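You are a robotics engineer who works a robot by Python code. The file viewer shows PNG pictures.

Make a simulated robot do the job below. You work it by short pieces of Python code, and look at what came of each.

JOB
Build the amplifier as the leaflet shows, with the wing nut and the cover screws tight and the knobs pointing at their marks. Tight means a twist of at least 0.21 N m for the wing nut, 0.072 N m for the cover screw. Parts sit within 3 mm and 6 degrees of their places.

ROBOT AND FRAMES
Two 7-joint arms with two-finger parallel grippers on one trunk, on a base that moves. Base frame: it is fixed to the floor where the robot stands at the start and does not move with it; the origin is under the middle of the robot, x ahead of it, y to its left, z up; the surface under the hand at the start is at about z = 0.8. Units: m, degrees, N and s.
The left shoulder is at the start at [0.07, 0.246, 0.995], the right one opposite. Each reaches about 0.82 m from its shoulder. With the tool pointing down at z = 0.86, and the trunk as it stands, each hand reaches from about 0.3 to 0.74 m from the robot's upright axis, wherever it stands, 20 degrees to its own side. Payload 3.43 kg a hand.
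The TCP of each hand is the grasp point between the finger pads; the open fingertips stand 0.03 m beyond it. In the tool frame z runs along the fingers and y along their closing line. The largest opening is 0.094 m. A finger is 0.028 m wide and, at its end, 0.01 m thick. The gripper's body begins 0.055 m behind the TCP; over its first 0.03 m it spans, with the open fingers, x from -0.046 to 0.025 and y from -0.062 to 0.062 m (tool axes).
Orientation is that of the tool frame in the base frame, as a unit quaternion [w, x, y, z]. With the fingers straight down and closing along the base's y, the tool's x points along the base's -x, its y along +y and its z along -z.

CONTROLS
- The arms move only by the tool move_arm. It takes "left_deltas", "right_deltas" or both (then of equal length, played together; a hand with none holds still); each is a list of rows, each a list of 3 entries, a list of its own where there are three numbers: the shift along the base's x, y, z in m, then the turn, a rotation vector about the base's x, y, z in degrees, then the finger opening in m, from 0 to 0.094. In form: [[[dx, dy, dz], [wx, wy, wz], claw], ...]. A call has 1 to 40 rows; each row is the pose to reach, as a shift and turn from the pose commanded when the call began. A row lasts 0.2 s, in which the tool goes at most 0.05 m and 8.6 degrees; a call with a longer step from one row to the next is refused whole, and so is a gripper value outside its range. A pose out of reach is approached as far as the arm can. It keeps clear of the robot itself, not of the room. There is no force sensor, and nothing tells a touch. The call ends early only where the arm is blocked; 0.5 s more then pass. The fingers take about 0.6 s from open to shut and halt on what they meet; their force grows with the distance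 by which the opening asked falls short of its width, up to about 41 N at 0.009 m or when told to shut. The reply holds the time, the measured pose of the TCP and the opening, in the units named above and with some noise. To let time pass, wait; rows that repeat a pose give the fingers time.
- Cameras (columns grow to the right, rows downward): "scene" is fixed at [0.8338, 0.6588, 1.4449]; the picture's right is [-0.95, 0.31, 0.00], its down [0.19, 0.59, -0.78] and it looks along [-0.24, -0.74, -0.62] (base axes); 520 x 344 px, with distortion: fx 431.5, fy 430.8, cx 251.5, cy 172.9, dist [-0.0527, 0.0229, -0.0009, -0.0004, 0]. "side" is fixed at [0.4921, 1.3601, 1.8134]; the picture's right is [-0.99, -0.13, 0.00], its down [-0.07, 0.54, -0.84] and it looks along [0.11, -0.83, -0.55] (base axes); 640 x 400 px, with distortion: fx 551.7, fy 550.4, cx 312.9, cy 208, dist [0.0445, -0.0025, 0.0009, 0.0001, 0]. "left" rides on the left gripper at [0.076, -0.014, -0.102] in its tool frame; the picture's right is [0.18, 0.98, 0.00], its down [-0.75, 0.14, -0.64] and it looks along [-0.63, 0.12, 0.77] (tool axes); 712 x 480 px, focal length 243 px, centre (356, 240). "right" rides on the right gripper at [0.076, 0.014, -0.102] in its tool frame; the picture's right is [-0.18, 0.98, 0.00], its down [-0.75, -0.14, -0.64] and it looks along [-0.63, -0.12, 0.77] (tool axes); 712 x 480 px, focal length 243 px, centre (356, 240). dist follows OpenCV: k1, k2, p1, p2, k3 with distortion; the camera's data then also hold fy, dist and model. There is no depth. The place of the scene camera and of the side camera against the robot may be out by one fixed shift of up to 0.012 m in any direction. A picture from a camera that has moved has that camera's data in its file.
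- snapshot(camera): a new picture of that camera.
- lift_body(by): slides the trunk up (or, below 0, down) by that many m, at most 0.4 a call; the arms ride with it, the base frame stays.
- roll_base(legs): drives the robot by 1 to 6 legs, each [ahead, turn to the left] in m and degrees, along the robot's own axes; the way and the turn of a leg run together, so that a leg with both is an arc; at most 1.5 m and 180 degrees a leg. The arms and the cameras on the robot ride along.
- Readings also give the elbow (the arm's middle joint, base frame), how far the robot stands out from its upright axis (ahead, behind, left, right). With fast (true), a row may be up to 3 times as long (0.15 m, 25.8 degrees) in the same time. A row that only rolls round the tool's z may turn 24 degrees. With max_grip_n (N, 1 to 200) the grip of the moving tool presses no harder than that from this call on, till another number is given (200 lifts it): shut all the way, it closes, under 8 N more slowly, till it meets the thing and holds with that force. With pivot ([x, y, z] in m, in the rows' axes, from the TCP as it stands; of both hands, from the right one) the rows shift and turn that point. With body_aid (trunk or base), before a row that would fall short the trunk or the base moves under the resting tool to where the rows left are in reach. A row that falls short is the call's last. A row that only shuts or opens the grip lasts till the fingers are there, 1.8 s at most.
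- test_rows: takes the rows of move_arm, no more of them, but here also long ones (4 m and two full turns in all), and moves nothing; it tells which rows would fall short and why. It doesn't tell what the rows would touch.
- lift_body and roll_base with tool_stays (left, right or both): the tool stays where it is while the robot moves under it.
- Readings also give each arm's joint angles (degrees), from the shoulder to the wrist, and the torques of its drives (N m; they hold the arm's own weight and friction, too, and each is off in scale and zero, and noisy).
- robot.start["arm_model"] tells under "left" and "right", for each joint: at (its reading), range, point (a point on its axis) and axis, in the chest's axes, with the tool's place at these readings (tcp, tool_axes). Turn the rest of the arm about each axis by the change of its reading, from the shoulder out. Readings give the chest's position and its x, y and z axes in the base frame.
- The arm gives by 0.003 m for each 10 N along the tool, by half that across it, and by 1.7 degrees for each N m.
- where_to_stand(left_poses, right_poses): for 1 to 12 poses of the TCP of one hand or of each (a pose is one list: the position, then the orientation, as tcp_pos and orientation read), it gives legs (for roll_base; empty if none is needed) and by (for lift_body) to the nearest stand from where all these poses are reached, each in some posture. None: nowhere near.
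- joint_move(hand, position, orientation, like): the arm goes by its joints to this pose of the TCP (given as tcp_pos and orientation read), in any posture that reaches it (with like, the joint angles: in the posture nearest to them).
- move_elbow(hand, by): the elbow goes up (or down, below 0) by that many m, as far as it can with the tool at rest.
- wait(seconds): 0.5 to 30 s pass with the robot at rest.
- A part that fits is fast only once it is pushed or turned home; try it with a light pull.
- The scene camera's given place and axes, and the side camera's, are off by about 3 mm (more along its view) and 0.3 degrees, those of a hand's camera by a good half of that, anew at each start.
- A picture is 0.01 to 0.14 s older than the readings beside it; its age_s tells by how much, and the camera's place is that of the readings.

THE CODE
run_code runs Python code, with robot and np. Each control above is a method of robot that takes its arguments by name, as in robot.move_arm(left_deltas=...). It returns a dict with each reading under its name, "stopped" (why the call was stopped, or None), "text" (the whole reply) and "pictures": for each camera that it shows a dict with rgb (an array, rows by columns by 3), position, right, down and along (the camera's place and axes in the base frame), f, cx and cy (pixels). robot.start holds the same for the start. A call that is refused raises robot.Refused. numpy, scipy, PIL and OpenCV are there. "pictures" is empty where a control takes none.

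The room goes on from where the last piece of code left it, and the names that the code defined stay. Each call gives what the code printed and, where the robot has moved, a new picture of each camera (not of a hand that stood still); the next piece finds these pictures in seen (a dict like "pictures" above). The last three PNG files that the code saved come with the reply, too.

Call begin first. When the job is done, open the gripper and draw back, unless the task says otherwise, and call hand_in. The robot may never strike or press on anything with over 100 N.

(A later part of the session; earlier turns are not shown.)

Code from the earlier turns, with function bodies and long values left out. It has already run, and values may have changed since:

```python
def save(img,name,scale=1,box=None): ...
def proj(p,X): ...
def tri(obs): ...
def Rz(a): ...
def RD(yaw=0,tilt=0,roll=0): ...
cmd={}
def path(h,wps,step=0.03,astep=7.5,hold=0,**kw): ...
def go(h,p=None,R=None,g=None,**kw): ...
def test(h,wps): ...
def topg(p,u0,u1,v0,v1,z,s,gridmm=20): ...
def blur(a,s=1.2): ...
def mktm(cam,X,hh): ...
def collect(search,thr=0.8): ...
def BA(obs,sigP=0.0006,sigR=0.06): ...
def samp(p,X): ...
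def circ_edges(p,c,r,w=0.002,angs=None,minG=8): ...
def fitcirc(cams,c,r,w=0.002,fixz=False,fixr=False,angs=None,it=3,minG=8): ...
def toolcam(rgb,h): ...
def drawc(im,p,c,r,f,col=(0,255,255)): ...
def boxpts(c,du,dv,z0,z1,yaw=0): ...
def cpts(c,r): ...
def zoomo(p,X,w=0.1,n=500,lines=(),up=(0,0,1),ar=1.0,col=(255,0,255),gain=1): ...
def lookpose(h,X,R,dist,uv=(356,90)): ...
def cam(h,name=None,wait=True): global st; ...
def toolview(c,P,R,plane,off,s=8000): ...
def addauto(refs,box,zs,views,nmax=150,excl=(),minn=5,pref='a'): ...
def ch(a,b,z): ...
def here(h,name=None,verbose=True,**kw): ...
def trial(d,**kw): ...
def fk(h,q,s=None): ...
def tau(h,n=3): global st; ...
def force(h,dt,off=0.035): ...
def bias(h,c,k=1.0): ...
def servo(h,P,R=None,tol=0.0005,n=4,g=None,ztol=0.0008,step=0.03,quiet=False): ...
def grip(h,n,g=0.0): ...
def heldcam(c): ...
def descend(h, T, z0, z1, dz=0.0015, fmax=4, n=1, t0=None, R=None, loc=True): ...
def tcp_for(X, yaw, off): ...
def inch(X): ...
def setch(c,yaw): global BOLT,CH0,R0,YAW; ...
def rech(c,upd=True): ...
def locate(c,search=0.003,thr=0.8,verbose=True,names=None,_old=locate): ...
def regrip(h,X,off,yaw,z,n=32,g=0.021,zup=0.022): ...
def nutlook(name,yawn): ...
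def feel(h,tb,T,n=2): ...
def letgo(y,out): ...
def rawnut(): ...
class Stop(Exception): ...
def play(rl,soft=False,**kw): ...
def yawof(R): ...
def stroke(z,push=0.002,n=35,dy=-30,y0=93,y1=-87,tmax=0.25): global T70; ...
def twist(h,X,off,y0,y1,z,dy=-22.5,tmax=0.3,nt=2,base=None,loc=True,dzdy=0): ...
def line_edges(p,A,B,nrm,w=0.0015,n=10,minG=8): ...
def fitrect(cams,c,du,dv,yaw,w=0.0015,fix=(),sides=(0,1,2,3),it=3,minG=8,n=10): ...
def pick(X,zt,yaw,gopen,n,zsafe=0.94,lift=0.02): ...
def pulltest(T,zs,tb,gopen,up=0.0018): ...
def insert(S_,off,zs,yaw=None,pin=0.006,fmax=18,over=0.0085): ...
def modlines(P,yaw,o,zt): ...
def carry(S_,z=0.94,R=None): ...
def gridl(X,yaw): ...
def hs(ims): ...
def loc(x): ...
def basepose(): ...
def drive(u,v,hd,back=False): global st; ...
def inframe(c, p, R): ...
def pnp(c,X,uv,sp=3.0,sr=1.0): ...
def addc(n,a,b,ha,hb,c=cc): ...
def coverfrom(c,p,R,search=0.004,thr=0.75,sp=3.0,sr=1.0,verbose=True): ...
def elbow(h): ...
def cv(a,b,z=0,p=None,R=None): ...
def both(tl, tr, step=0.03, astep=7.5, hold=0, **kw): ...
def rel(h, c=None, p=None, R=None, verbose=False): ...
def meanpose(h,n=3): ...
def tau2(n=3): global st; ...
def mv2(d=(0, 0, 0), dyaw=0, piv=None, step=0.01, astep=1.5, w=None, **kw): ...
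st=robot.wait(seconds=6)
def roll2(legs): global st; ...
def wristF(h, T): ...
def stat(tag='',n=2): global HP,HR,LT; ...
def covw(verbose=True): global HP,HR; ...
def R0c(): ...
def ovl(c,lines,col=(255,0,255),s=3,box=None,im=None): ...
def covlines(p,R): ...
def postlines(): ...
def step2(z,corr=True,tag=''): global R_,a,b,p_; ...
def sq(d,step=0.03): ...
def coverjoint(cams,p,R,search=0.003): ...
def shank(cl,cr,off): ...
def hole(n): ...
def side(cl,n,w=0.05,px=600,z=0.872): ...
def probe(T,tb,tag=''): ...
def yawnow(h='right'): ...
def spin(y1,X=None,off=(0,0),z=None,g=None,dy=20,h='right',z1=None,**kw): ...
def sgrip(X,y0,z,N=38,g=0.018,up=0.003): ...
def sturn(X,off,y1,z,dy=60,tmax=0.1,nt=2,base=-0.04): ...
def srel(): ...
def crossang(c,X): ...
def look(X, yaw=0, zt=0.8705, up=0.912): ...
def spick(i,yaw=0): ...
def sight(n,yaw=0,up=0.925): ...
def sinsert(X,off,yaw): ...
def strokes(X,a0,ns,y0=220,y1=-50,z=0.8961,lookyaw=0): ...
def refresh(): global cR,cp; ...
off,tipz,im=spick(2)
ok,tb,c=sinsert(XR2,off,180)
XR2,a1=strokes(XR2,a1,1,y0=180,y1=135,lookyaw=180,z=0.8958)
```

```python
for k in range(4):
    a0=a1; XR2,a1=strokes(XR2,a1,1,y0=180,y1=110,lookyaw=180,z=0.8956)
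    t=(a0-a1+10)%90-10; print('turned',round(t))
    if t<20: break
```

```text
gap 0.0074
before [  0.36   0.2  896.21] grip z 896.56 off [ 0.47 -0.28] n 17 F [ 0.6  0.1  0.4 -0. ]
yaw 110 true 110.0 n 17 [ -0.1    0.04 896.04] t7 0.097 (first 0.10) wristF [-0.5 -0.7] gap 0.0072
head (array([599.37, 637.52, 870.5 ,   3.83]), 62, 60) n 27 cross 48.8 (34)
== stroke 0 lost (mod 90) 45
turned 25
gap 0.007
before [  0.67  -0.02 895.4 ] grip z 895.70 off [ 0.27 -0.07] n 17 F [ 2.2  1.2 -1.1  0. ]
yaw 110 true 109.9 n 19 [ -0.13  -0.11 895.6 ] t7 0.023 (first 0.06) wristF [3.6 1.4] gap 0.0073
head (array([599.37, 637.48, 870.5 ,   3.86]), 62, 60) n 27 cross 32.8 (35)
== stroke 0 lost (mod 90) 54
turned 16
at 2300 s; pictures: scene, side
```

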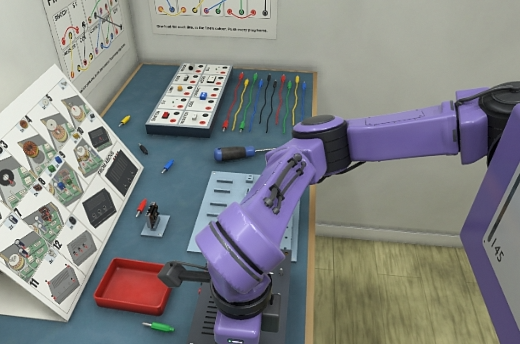

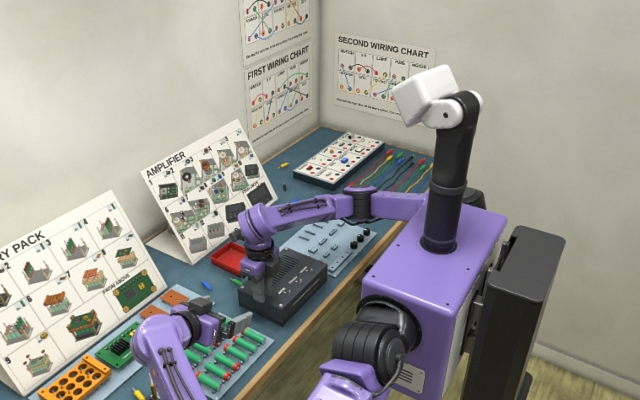

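```python
off,tipz,im=spick(3)
XR3,im2=sight('FR',yaw=0); save(hs([im,im2]),'a.png')
go('right',XR3+[0,0,0.925])
for y in (150,180,215):
    spin(y,dy=8); c=here('right'); print(y,st['right_joint angles'])
```

```text
cmd [  0.    0.  847.5] at [  0.14  -0.   847.15] n 7 F [ 0.04  0.13 -0.61 -0.02] gap 0.0171
 cmd [  0.   0. 846.] at [  0.25  -0.09 846.11] n 5 F [-0.09  0.02  0.42  0.  ] gap 0.0171
 cmd [  0.    0.  844.8] at [  0.22  -0.07 846.05] n 5 F [-0.05  0.09  0.26  0.02] gap 0.0171
 cmd [  0.    0.  843.6] at [  0.11   0.01 846.02] n 6 F [ 1.87 -0.16  3.91  0.03] gap 0.0171
gap 0.0078
off [ 0.47 -0.85] z 845.83 [-0.53  1.02  5.2  -0.  ]
gap 0.0078
FR n 31 post (array([474.81, 447.37, 862.2 ,   1.99]), 62, 60) cover (array([474.68, 447.08, 865.46,   3.18]), 49, 54) model [474.63 447.18   0.  ]
locate n 37 / 40 med 0.29 corr [-1.07  1.33 -0.33 -0.8  -0.15  0.37] sd [0.08 0.1  0.15]
150 [88.2, 56.6, 95.0, 126.8, -51.0, -114.3, -40.7]
locate n 22 / 24 med 0.22 corr [-0.4   0.3  -1.34 -0.34 -0.07  0.06] sd [0.08 0.1  0.13]
180 [81.0, 56.2, 100.5, 126.7, -52.7, -117.4, -69.3]
locate n 12 / 12 med 0.17 corr [-0.06 -0.36  0.07 -0.32  0.11 -0.08] sd [0.08 0.09 0.16]
215 [75.6, 55.2, 105.5, 126.5, -52.9, -121.1, -102.4]
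at 2341 s; pictures: scene, right, side, a.png
```

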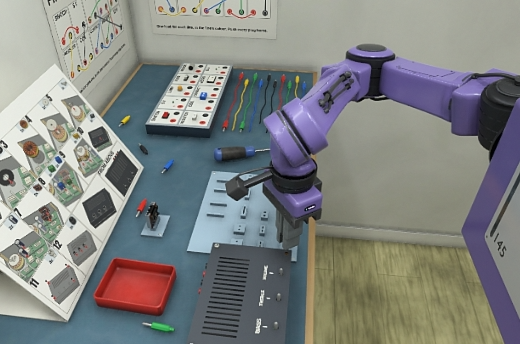

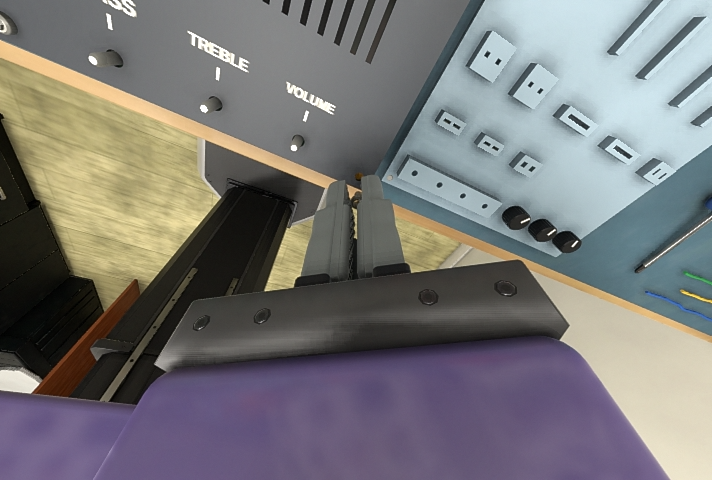

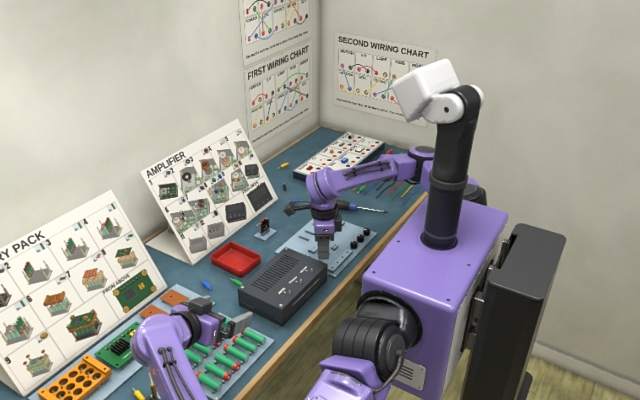

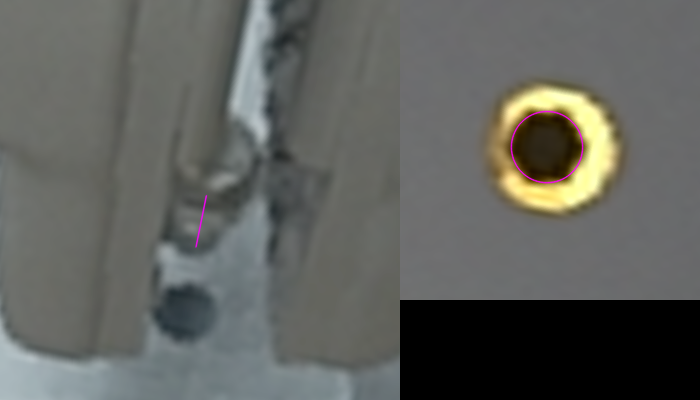

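```python
ok,tb,c=sinsert(XR3,off,180); print(ok)
if ok:
    out=sturn(XR3,off,-60,cmd['right'][0][2]+0.0005,dy=80)
    srel(); c,Xh,a1=look(XR3,yaw=0); XR3=np.array([Xh[0],Xh[1],0])
```

```text
cmd [  0.    0.  903.9] at [  0.01   0.02 904.3 ] n 19 F [ 0.18  0.23 -0.45  0.01] gap 0.0078
 cmd [  0.    0.  902.3] at [  0.02   0.18 901.85] n 19 F [-0.26 -0.23 -0.04  0.05] gap 0.0078
 cmd [  0.    0.  900.7] at [ -0.61   0.26 900.41] n 18 F [0.81 0.15 0.27 0.06] gap 0.0078
 cmd [  0.    0.  899.1] at [ -0.09   0.07 898.57] n 20 F [-0.05 -0.24 -0.38  0.03] gap 0.0081
 cmd [  0.    0.  897.5] at [  0.1   -0.16 897.19] n 19 F [-0.03 -0.01  0.21  0.04] gap 0.0081
 cmd [  0.    0.  895.9] at [  0.08  -0.2  897.24] n 19 F [0.02 1.52 2.31 0.04] gap 0.0081
True
yaw 100 true 99.7 n 9 [ -0.22  -0.31 897.28] t7 0.010 (first 0.00) wristF [-0.  -2.7] gap 0.0079
yaw 20 true 19.9 n 13 [ -0.22  -0.02 896.49] t7 0.007 (first 0.05) wristF [-2.5 -2.5] gap 0.008
yaw -60 true -60.1 n 13 [ -0.02  -0.05 896.73] t7 -0.002 (first 0.00) wristF [-3.5 -1.4] gap 0.008
head (array([474.74, 447.31, 870.5 ,   3.89]), 62, 60) n 31 cross 13.9 (30)
at 2376 s; pictures: scene, right, side
```

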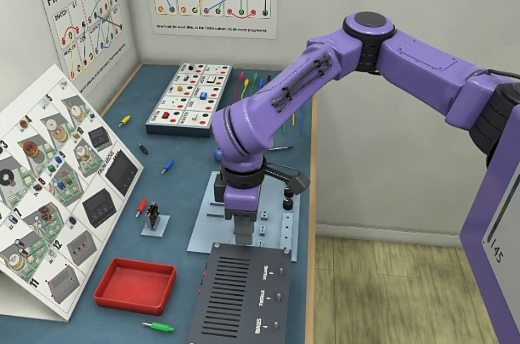

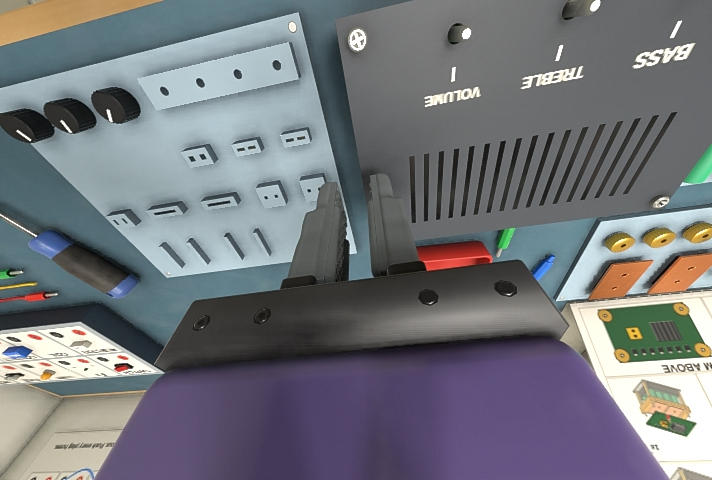

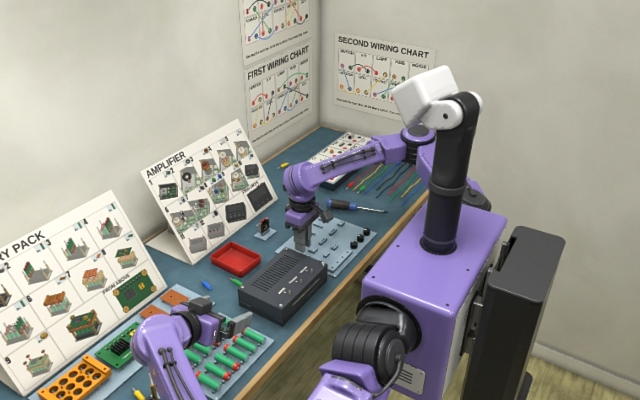

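```python
XR3,a1=strokes(XR3,a1,5,y0=180,y1=-60,lookyaw=0,z=0.8960)
```

```text
gap 0.0074
before [ -0.06  -0.03 895.98] grip z 896.06 off [ 0.03 -0.66] n 19 F [-0.4 -0.5  0.8  0. ]
yaw 45 true 44.7 n 7 [ -0.32   0.13 895.89] t7 0.020 (first 0.01) wristF [ 1.3 -1.7] gap 0.0074
yaw -60 true -60.4 n 12 [  0.03   0.05 895.53] t7 -0.007 (first 0.03) wristF [ 0.7 -2.4] gap 0.0074
head (array([474.67, 447.29, 870.5 ,   3.89]), 62, 60) n 27 cross 47.5 (31)
== stroke 0 lost (mod 90) 4
gap 0.0078
before [  0.07  -0.45 895.28] grip z 895.24 off [ 0.05 -0.45] n 18 F [-0.2  0.7  0.2 -0. ]
yaw 45 true 44.8 n 7 [ -0.67   0.24 895.18] t7 -0.003 (first 0.02) wristF [ 1.9 -2.1] gap 0.0078
yaw -60 true -60.0 n 12 [ -0.09   0.24 895.3 ] t7 0.047 (first 0.05) wristF [-0.9 -0.3] gap 0.0078
head (array([474.62, 447.28, 870.5 ,   3.87]), 62, 60) n 27 cross 79.1 (30)
== stroke 1 lost (mod 90) 2
gap 0.0073
before [  0.09   0.19 896.36] grip z 896.75 off [ 0.   -0.33] n 18 F [ 0.5  0.1  0.5 -0. ]
yaw 45 true 44.9 n 7 [ -0.85   0.12 897.  ] t7 0.040 (first 0.06) wristF [ 1.6 -3.1] gap 0.0074
yaw -60 true -60.0 n 13 [ -0.09   0.47 896.84] t7 -0.017 (first 0.01) wristF [ 1. -2.] gap 0.0074
head (array([474.53, 447.37, 870.5 ,   3.81]), 62, 60) n 26 cross 19.3 (32)
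== stroke 2 lost (mod 90) 0
gap 0.0076
before [  0.11   0.58 895.68] grip z 895.64 off [ 0.22 -0.31] n 19 F [-0.2 -0.1 -0.1  0. ]
yaw 45 true 44.7 n 7 [ -0.64  -0.07 895.32] t7 -0.010 (first 0.00) wristF [3.3 0.8] gap 0.0076
yaw -60 true -60.0 n 12 [  0.09   0.24 895.07] t7 -0.037 (first -0.05) wristF [-1.3 -1.3] gap 0.0076
head (array([474.57, 447.39, 870.5 ,   3.82]), 62, 60) n 26 cross 48.5 (33)
== stroke 3 lost (mod 90) -1
gap 0.0076
before [ -0.2    0.07 895.71] grip z 895.96 off [-0.15 -0.28] n 19 F [-0.7 -1.4  2.1  0. ]
yaw 45 true 44.8 n 7 [ -0.56   0.13 895.78] t7 0.040 (first 0.02) wristF [ 1.5 -1.9] gap 0.0072
yaw -60 true -60.1 n 12 [  0.08   0.15 895.82] t7 -0.013 (first 0.03) wristF [-0.1 -0.4] gap 0.0072
head (array([474.44, 447.46, 870.5 ,   3.82]), 62, 60) n 25 cross 1.2 (31)
== stroke 4 lost (mod 90) 13
at 2519 s; pictures: scene, side
```

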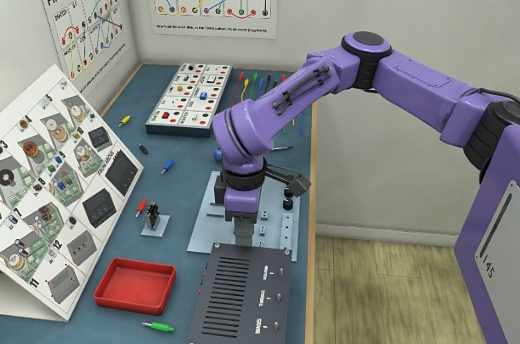

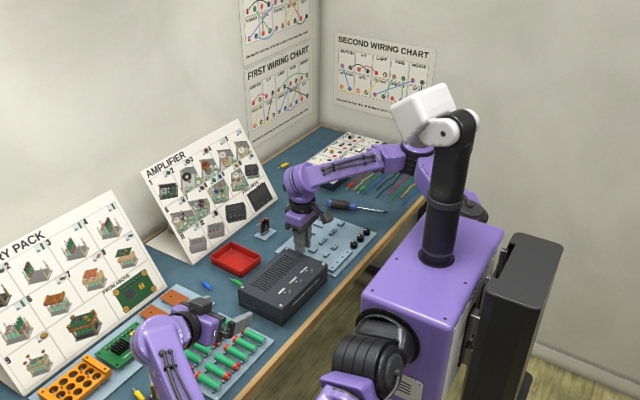

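```python
go('right',[0.55,0.40,0.94],RD(0),0.094)
DV=[]
for P,y,t in [([0.58,0.02,0.90],0,0),([0.66,0.03,0.90],0,0),([0.56,0.11,0.90],90,0),([0.56,0.03,0.90],90,15),([0.57,0.02,0.90],-70,15)]:
    go('right',[cmd['right'][0][0],cmd['right'][0][1],0.94]); go('right',None,RD(yawnow())); spin(y,dy=8)
    if go('right',[P[0],P[1],0.94],RD(y,t),soft=True) and go('right',P,soft=True):
        c=meanpose('right',3); c=locate(c); DV.append(c)
go('right',[cmd['right'][0][0],cmd['right'][0][1],0.95]); go('right',None,RD(0))
save(np.hstack([topg(c,0.46,0.68,-0.01,0.08,0.812,4000,20) for c in DV]),'a.png')
```

```text
locate: few 0
locate: few 0
locate: few 0
locate: few 0
locate: few 0
at 2558 s; pictures: scene, right, side, a.png
```

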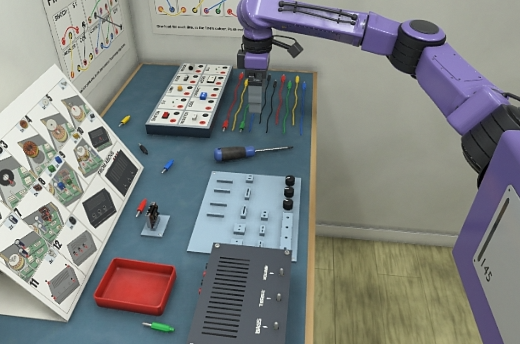

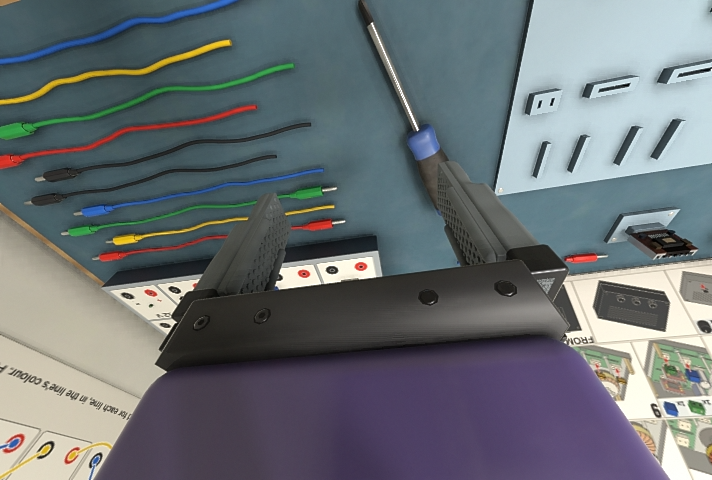

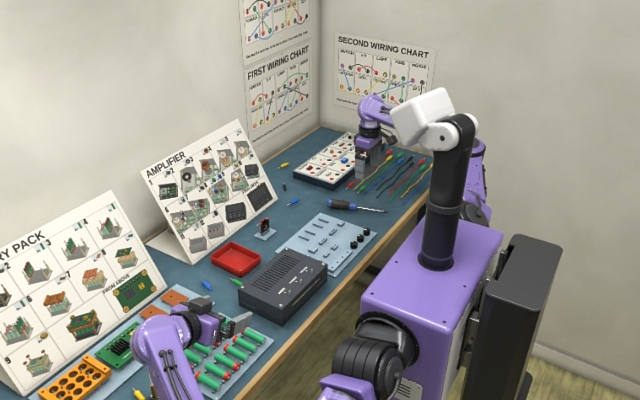

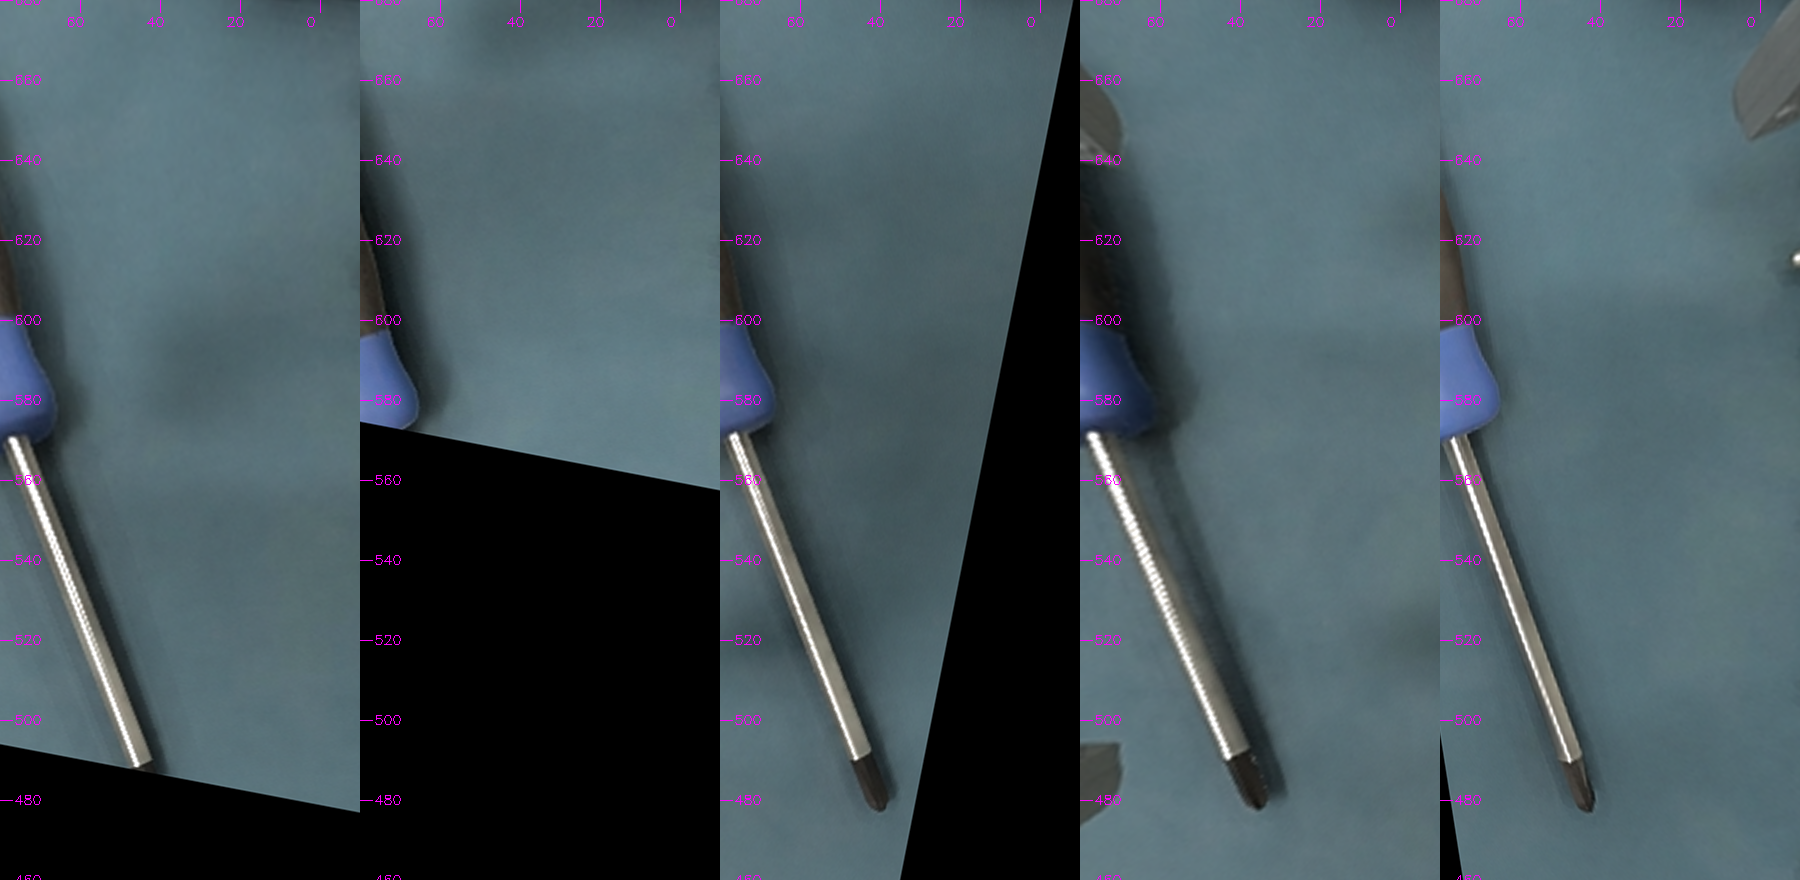

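```python
save(np.hstack([topg(c,0.465,0.685,0.03,0.14,0.813,4000,20) for c in (DV[0],DV[1],DV[2],DV[4])]),'a.png')
```

```text
at 2558 s; pictures: a.png
```

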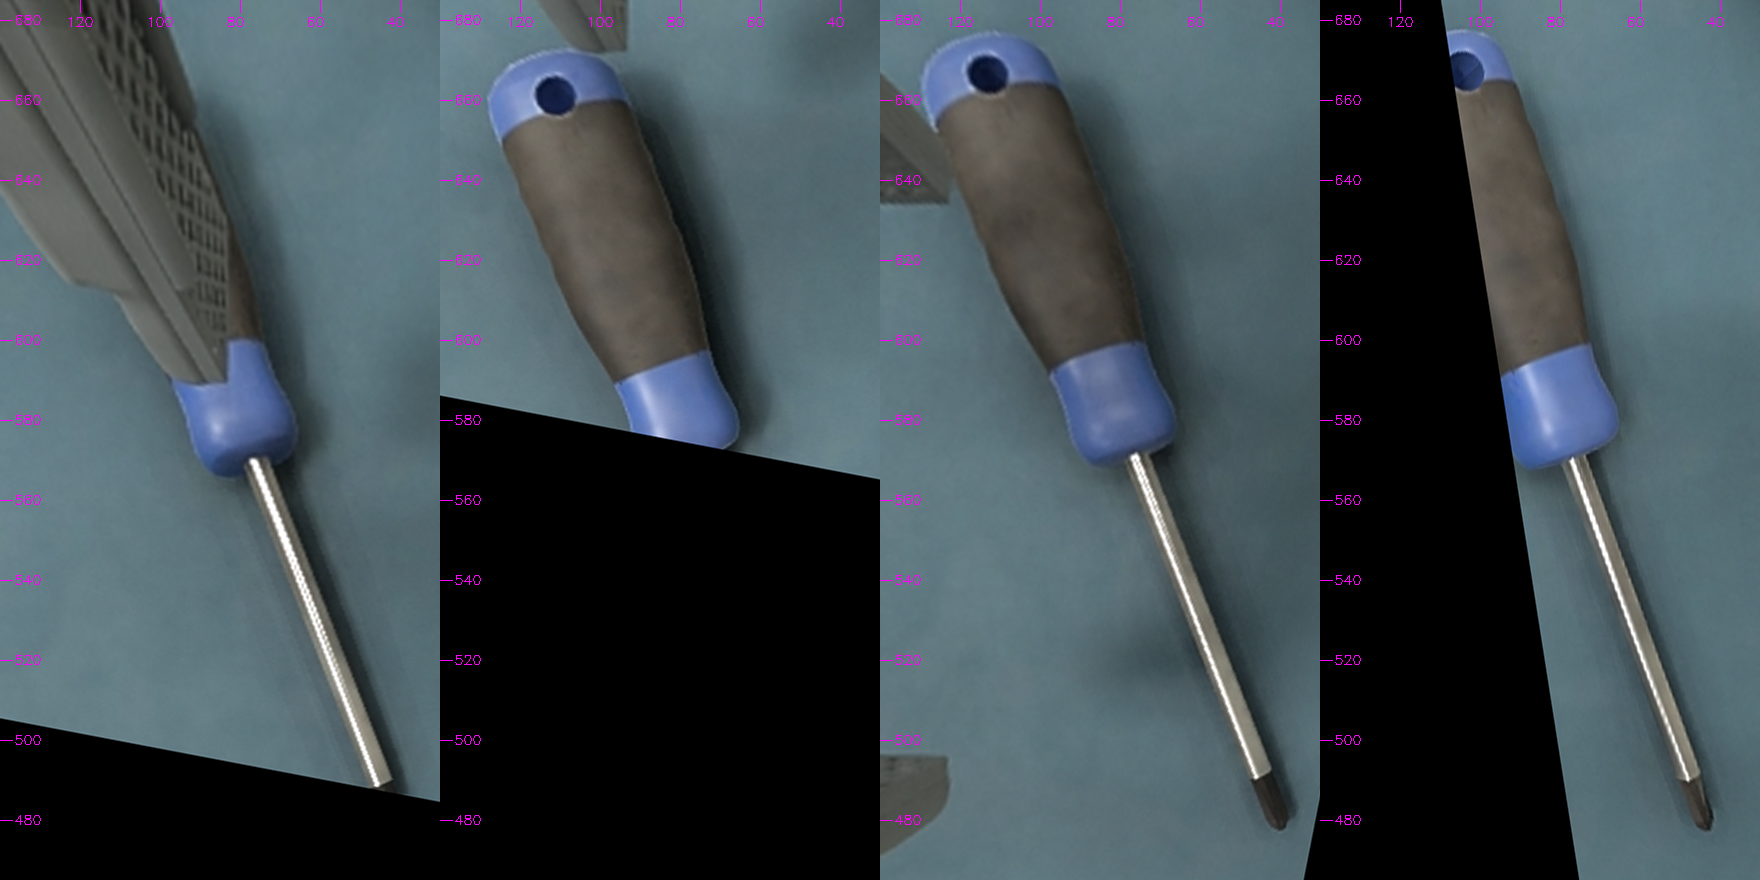

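```python
def via(c,u,v,z): return (c,proj(c,[u/1000,v/1000,z/1000])[0])
tipX,e=tri([via(DV[2],477.5,40.0,813),via(DV[4],477.2,43.2,813),via(DV[3],477.5,35.0,812)]); print(np.round(tipX*1000,1),e)
jX,e=tri([via(DV[0],489,44.6,813),via(DV[2],491,44.8,813),via(DV[4],490,47.6,813),via(DV[3],491,41,812)]); print(np.round(jX*1000,1),e)
fX,e=tri([via(DV[0],570.5,75.5,813),via(DV[2],571.5,76,813),via(DV[4],570.5,76,813),via(DV[3],572,76,812)]); print(np.round(fX*1000,1),e)
hX,e=tri([via(DV[1],661,111.2,813),via(DV[2],666.3,113.2,813),via(DV[4],667,104,813)]); print(np.round(hX*1000,1),e)
ax=(fX-jX)/np.linalg.norm(fX-jX); print(ax,np.degrees(np.arctan2(ax[1],ax[0])),np.degrees(np.arcsin(ax[2])))
print(st['chest position'])
u0,v0,h0=basepose(); Q=Rz(h0); B=np.array([u0,v0,0])
go('left',cmd['left'][0]+[0,0,0.04])
both((B+Q@[0.42,0.22,1.04],RD(h0),0.094),(B+Q@[0.40,-0.22,1.03],RD(h0),0.094))
print(st['stands out'],elbow('left'),elbow('right'),st['chest position'])
```

```text
[474.3  39.9 804.8] [[0.5, -1.0], [0.8, -0.4], [0.3, 0.3]]
[488.6  45.  806.3] [[0.1, 0.1], [0.8, -0.5], [1.6, -0.1], [0.7, 0.1]]
[571.3  75.9 812. ] [[0.2, 0.5], [0.3, -0.6], [1.2, -0.1], [0.7, -0.2]]
[654.  105.2 831.2] [[0.7, 0.6], [0.5, -0.5], [-0.3, 0.7]]
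[0.9348 0.3494 0.0642] 20.494844756951725 3.6814805847231926
[0.3233, 0.5189, 1.0619]
[0.476, 0.272, 0.531, 0.553] [0.2425 1.0642 1.2389] [0.2795 0.1317 1.1828] [0.3234, 0.5193, 1.0636]
at 2562 s; pictures: scene, right, left, side
```

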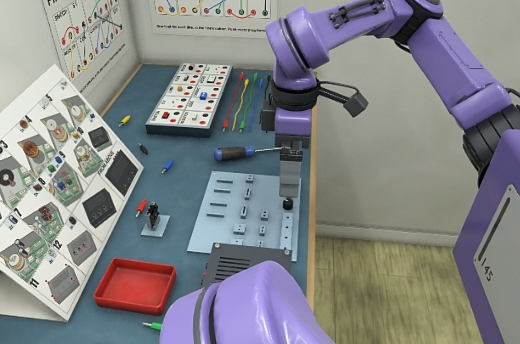

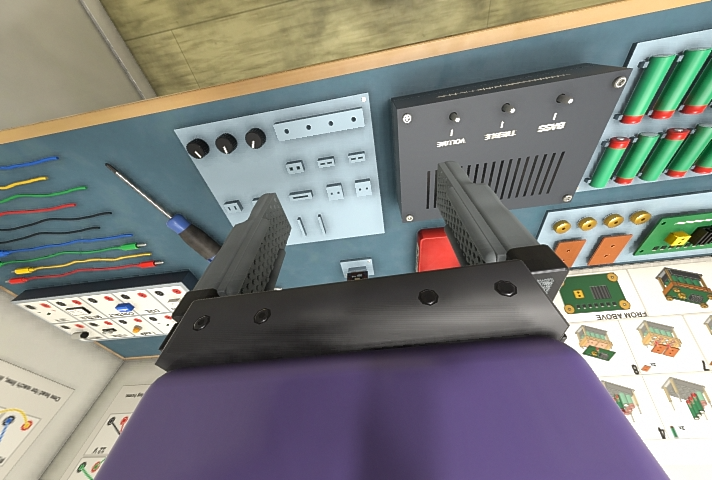

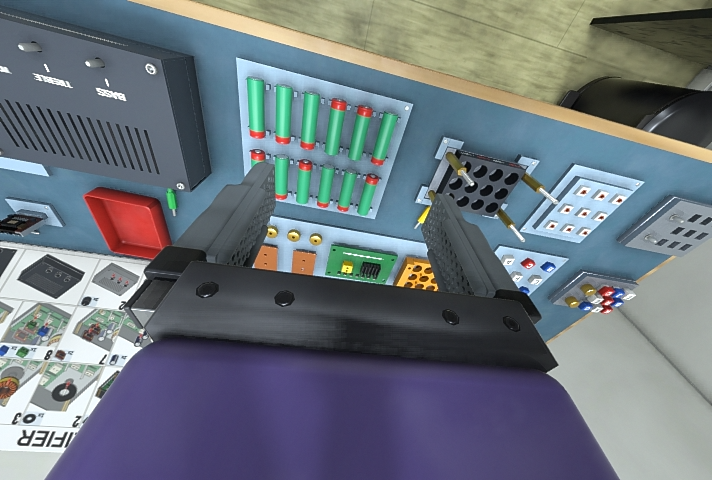

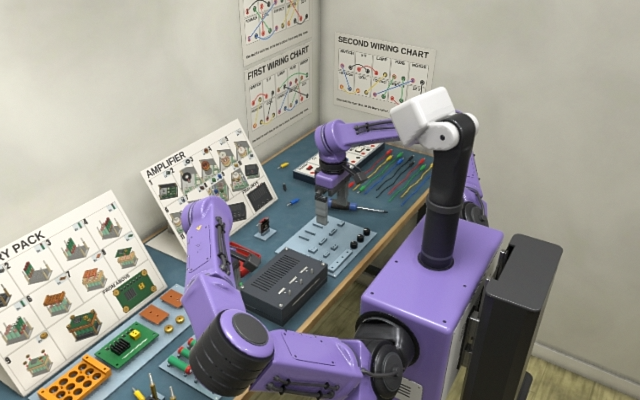

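```python
SDtip=tipX.copy(); SDax=(fX-tipX)/np.linalg.norm(fX-tipX); SDf=fX.copy(); SDyaw=np.degrees(np.arctan2(SDax[1],SDax[0])); print(SDax,SDyaw,np.linalg.norm(fX-tipX))
roll2([[0,-58],[0.15,0]])
for h in ('left','right'):
    c=meanpose(h); bias(h,c)
G=SDf+SDax*0.017; print(G,cmd['left'][0],cmd['right'][0])
print(test('left',[([G[0],G[1],0.95],RD(SDyaw),0.05),([G[0],G[1],0.834],None,None)]))
go('left',[G[0],G[1],0.97],RD(SDyaw),0.05); go('left',[G[0],G[1],0.89])
c=meanpose('left'); print(np.round((c['P']-cmd['left'][0])*1000,2),st['left_joint angles']); bias('left',c)
im=ovl(c,[np.array([SDtip,SDf+SDax*0.107])],s=2); save(im[:600,300:1100],'a.png')
```

```text
[0.9351 0.3474 0.0696] 20.377426932158333 0.10373080629752673
None []
base [  0.148   0.475 -58.5  ]
[0.5872 0.0818 0.8132] [0.5592 0.2324 1.0413] [0.1742 0.0237 1.0302]
every row is in reach
[-1.96 -0.99 -2.44] [130.4, 15.9, 31.1, 84.9, -19.9, -70.2, 131.4]
at 2575 s; pictures: scene, right, left, side, a.png
```

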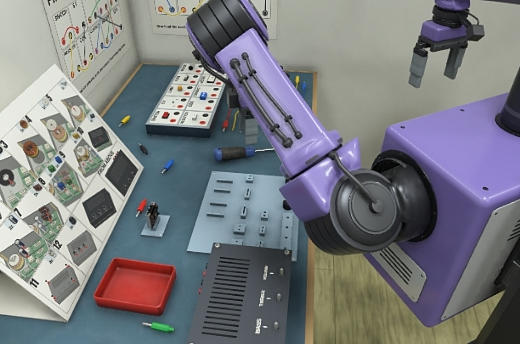

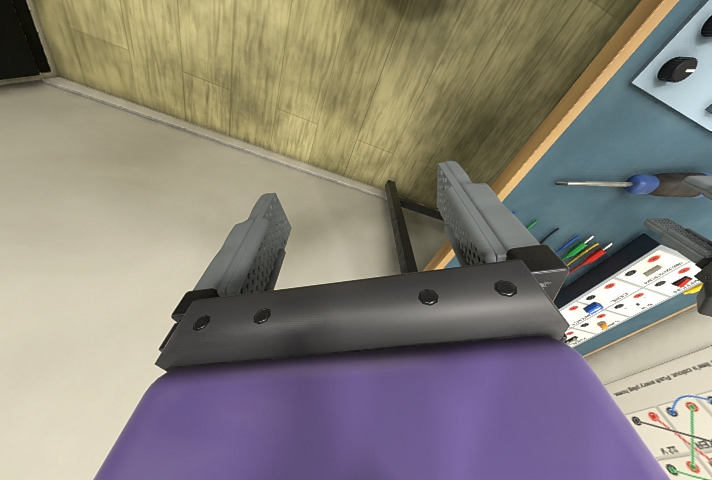

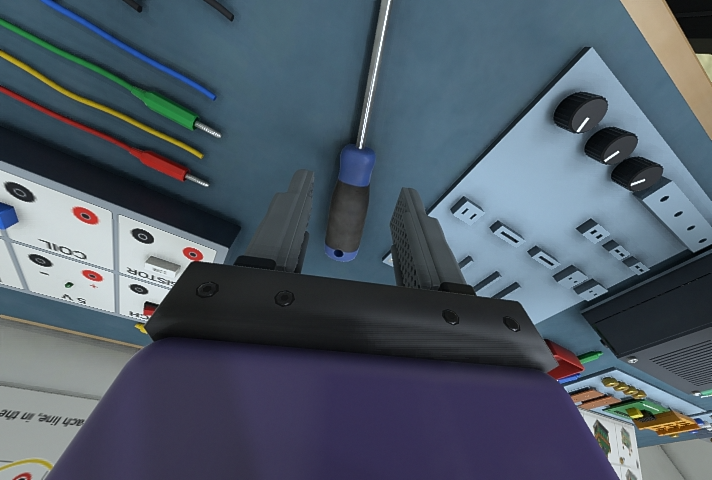

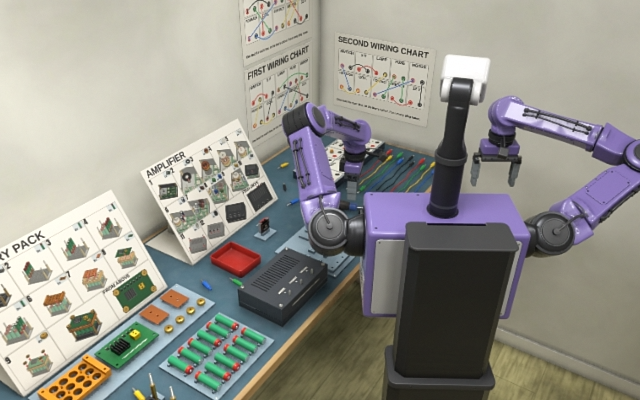

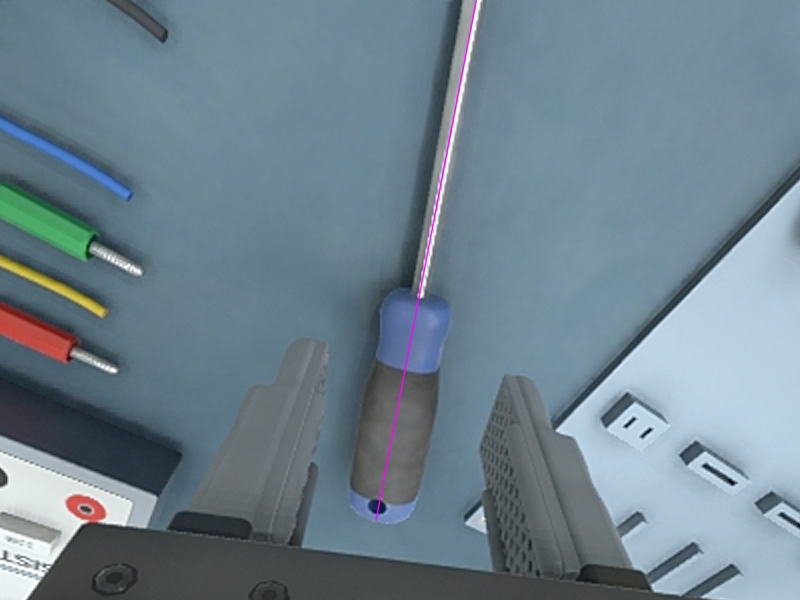

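```python
go('left',[G[0],G[1],0.85],step=0.015); c=meanpose('left'); print(np.round((c['P']-cmd['left'][0])*1000,2)); bias('left',c,0.6)
tbL=tau('left',2)
go('left',[G[0],G[1],0.8345],step=0.008); c=meanpose('left'); print(np.round((c['P']-cmd['left'][0])*1000,2),np.round(force('left',tau('left',1)-tbL),1),st['chest position'])
grip('left',38); cgL=meanpose('left'); print(np.round(cgL['P']*1000,2),np.round(force('left',tau('left',1)-tbL),1))
PICKL=(cgL['P'].copy(),cgL['Rt'].copy())
go('left',cmd['left'][0]+[0,0,0.01],step=0.004); c1=cam('left'); print(c1['gap'],np.round(force('left',tau('left',1)-tbL),1))
go('left',cmd['left'][0]+[0,0,0.03],step=0.01); c2=cam('left'); print(c2['gap'])
save(np.hstack([x['rgb'][:300,230:480] for x in (c,cgL,c1,c2)]),'a.png',scale=1.8)
```

```text
[1.42 1.97 0.82]
[-0.02 -0.35  0.9 ] [ 0.2 -0.  -0.3 -0.1] [0.3406, 0.3686, 1.0628]
gap 0.0276
[587.17  81.29 835.35] [ 0.1  0.5  0.7 -0. ]
0.0277 [-0.3  0.2 -0.9 -0. ]
0.0277
at 2588 s; pictures: scene, left, side, a.png
```

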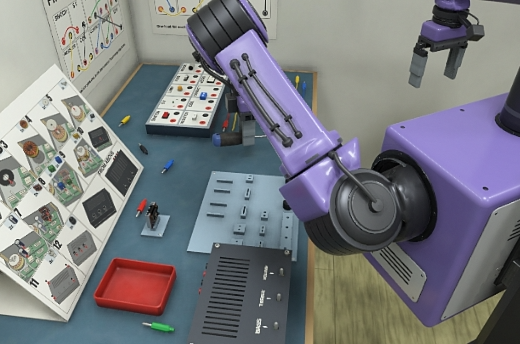

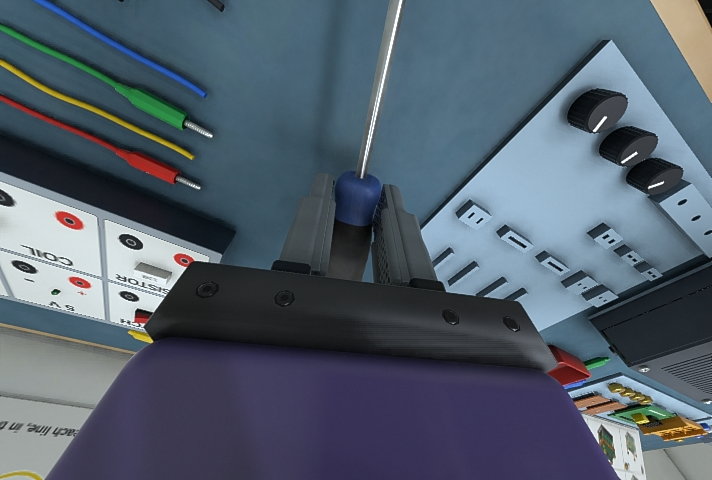

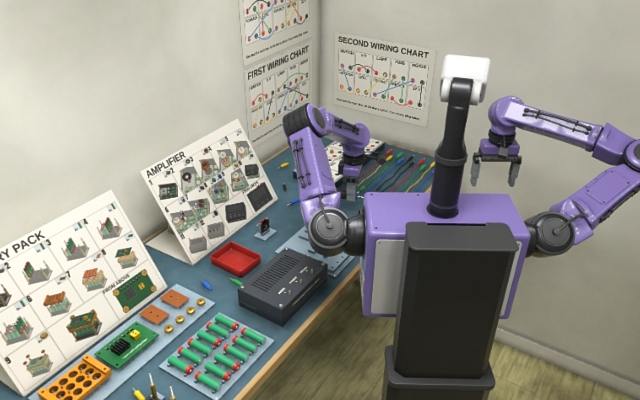

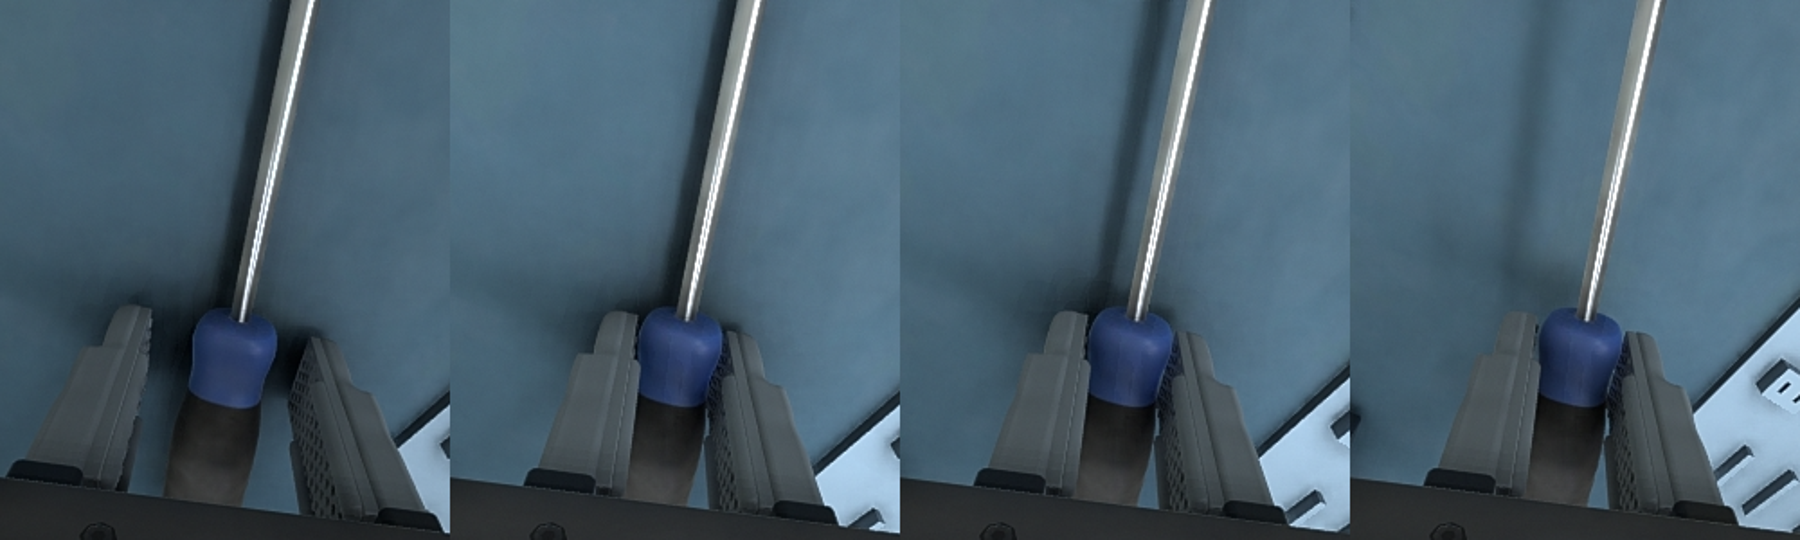

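```python
HO=np.array([0.49,0.02,0.985]); HY=-110
wps=[([G[0],G[1],1.0],None,None),([0.53,0.05,1.0],RD(-45),None),([0.50,0.03,1.0],RD(HY,20),None),(HO,RD(HY,86),None)]
print(test('left',wps))
path('left',wps[:3],step=0.02,astep=6); print(elbow('left'),st['left_joint angles'])
go('left',HO,RD(HY,55),astep=6); print(elbow('left'),st['left_joint angles'])
go('left',HO,RD(HY,86),astep=6); print(elbow('left'),st['left_joint angles'],st['left_finger_gap'])
```

```text
every row is in reach
[0.6278 0.4124 1.1814] [118.4, 31.1, 71.9, 89.6, -44.2, -80.3, 26.2]
[0.6754 0.4733 1.1222] [108.1, 48.4, 74.3, 110.0, -84.3, -34.8, 25.4]
[0.6788 0.5114 0.9974] [66.9, 55.2, 105.1, 115.0, -148.6, -10.0, 50.0] 0.0276
at 2598 s; pictures: scene, left, side
```

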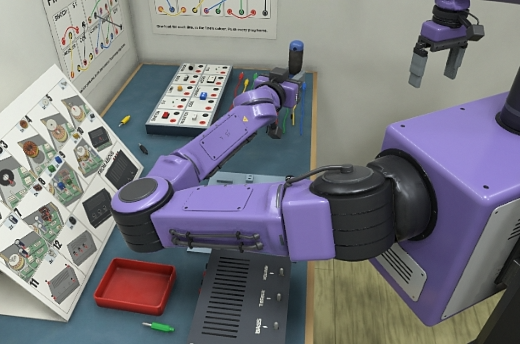

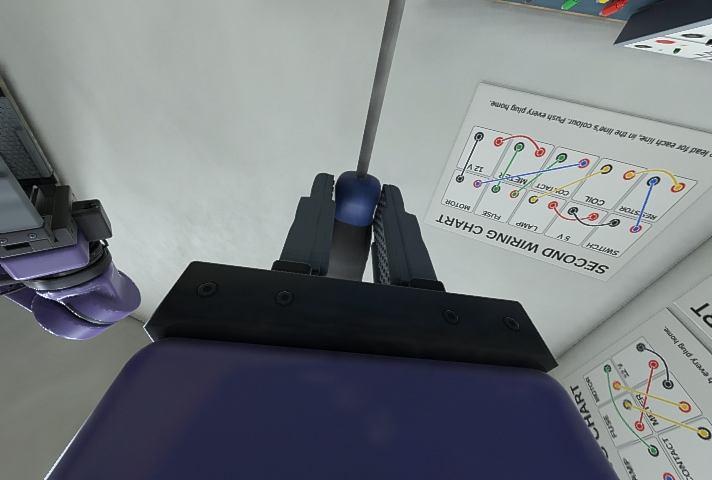

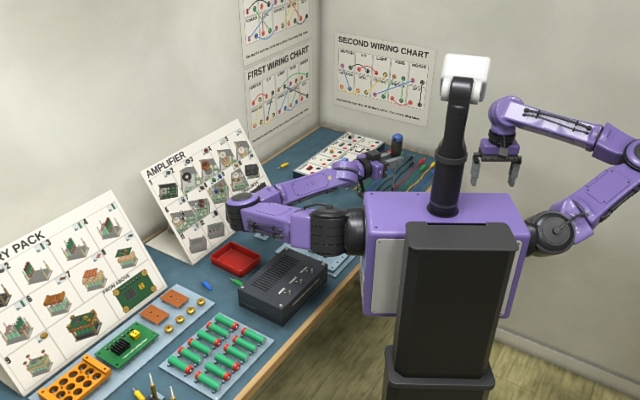

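```python
st=robot.move_elbow(hand='left',by=0.07); print(elbow('left'),st['left_joint angles'],st['stopped'])
cL=meanpose('left')
PL0,RL0=PICKL
def sdpose(cL): return cL['P']+cL['Rt']@RL0.T@(SDtip-PL0), cL['Rt']@RL0.T@SDax
tp,axv=sdpose(cL); print(np.round(tp*1000,1),np.round(axv,4))
X=tp+axv*0.09; HV=[]
for yaw,tilt in [(-20,42),(20,35),(-55,42)]:
    R=RD(yaw,tilt); P=lookpose('right',X,R,0.27,(356,115)); print(np.round(P,3),'finger clearance',np.linalg.norm((P+R[:,2]*0.03-X)[:2]))
    print(test('right',[(P,R,None)]))
```

```text
[0.6849 0.5121 1.0072] [71.1, 55.8, 100.6, 115.0, -158.9, -9.2, 61.8] None
[485.9  -0.1 864.3] [-0.0061 -0.0052  1.    ]
[0.394 0.03  1.085] finger clearance 0.07604105127619068
every row is in reach
[ 0.411 -0.03   1.096] finger clearance 0.06225864711956945
every row is in reach
[0.429 0.077 1.085] finger clearance 0.07604105127619067
every row is in reach
at 2601 s; pictures: scene, side
```

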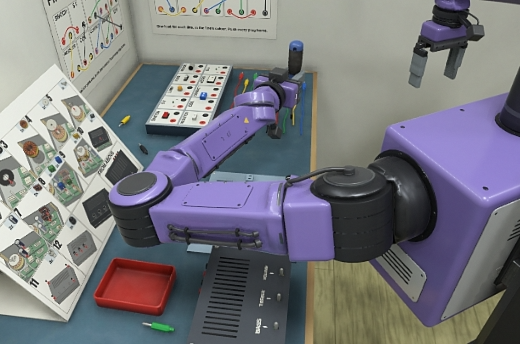

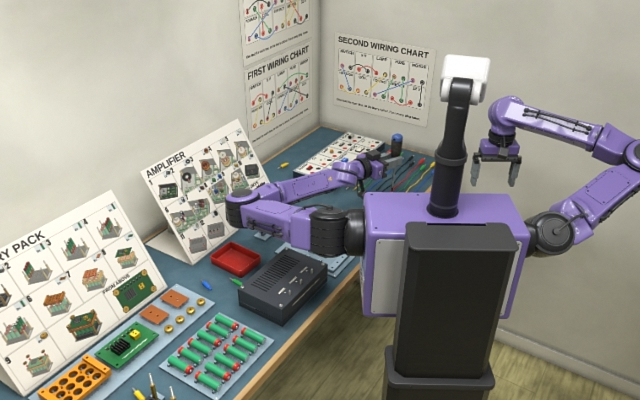

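```python
for yaw,tilt in [(-20,42),(22,36),(-42,42)]:
    R=RD(yaw,tilt); P=lookpose('right',X,R,0.28,(356,115))
    go('right',P,R,0.07); HV.append(meanpose('right',4))
go('right',lookpose('right',X,RD(-20,42),0.28,(356,115)),RD(-20,42))
save(np.hstack([zoomo(c,tp+axv*0.105,0.08,330,[np.array([tp,tp+axv*0.21])],ar=3.0) for c in HV]),'a.png')
```

```text
at 2615 s; pictures: scene, right, side, a.png
```

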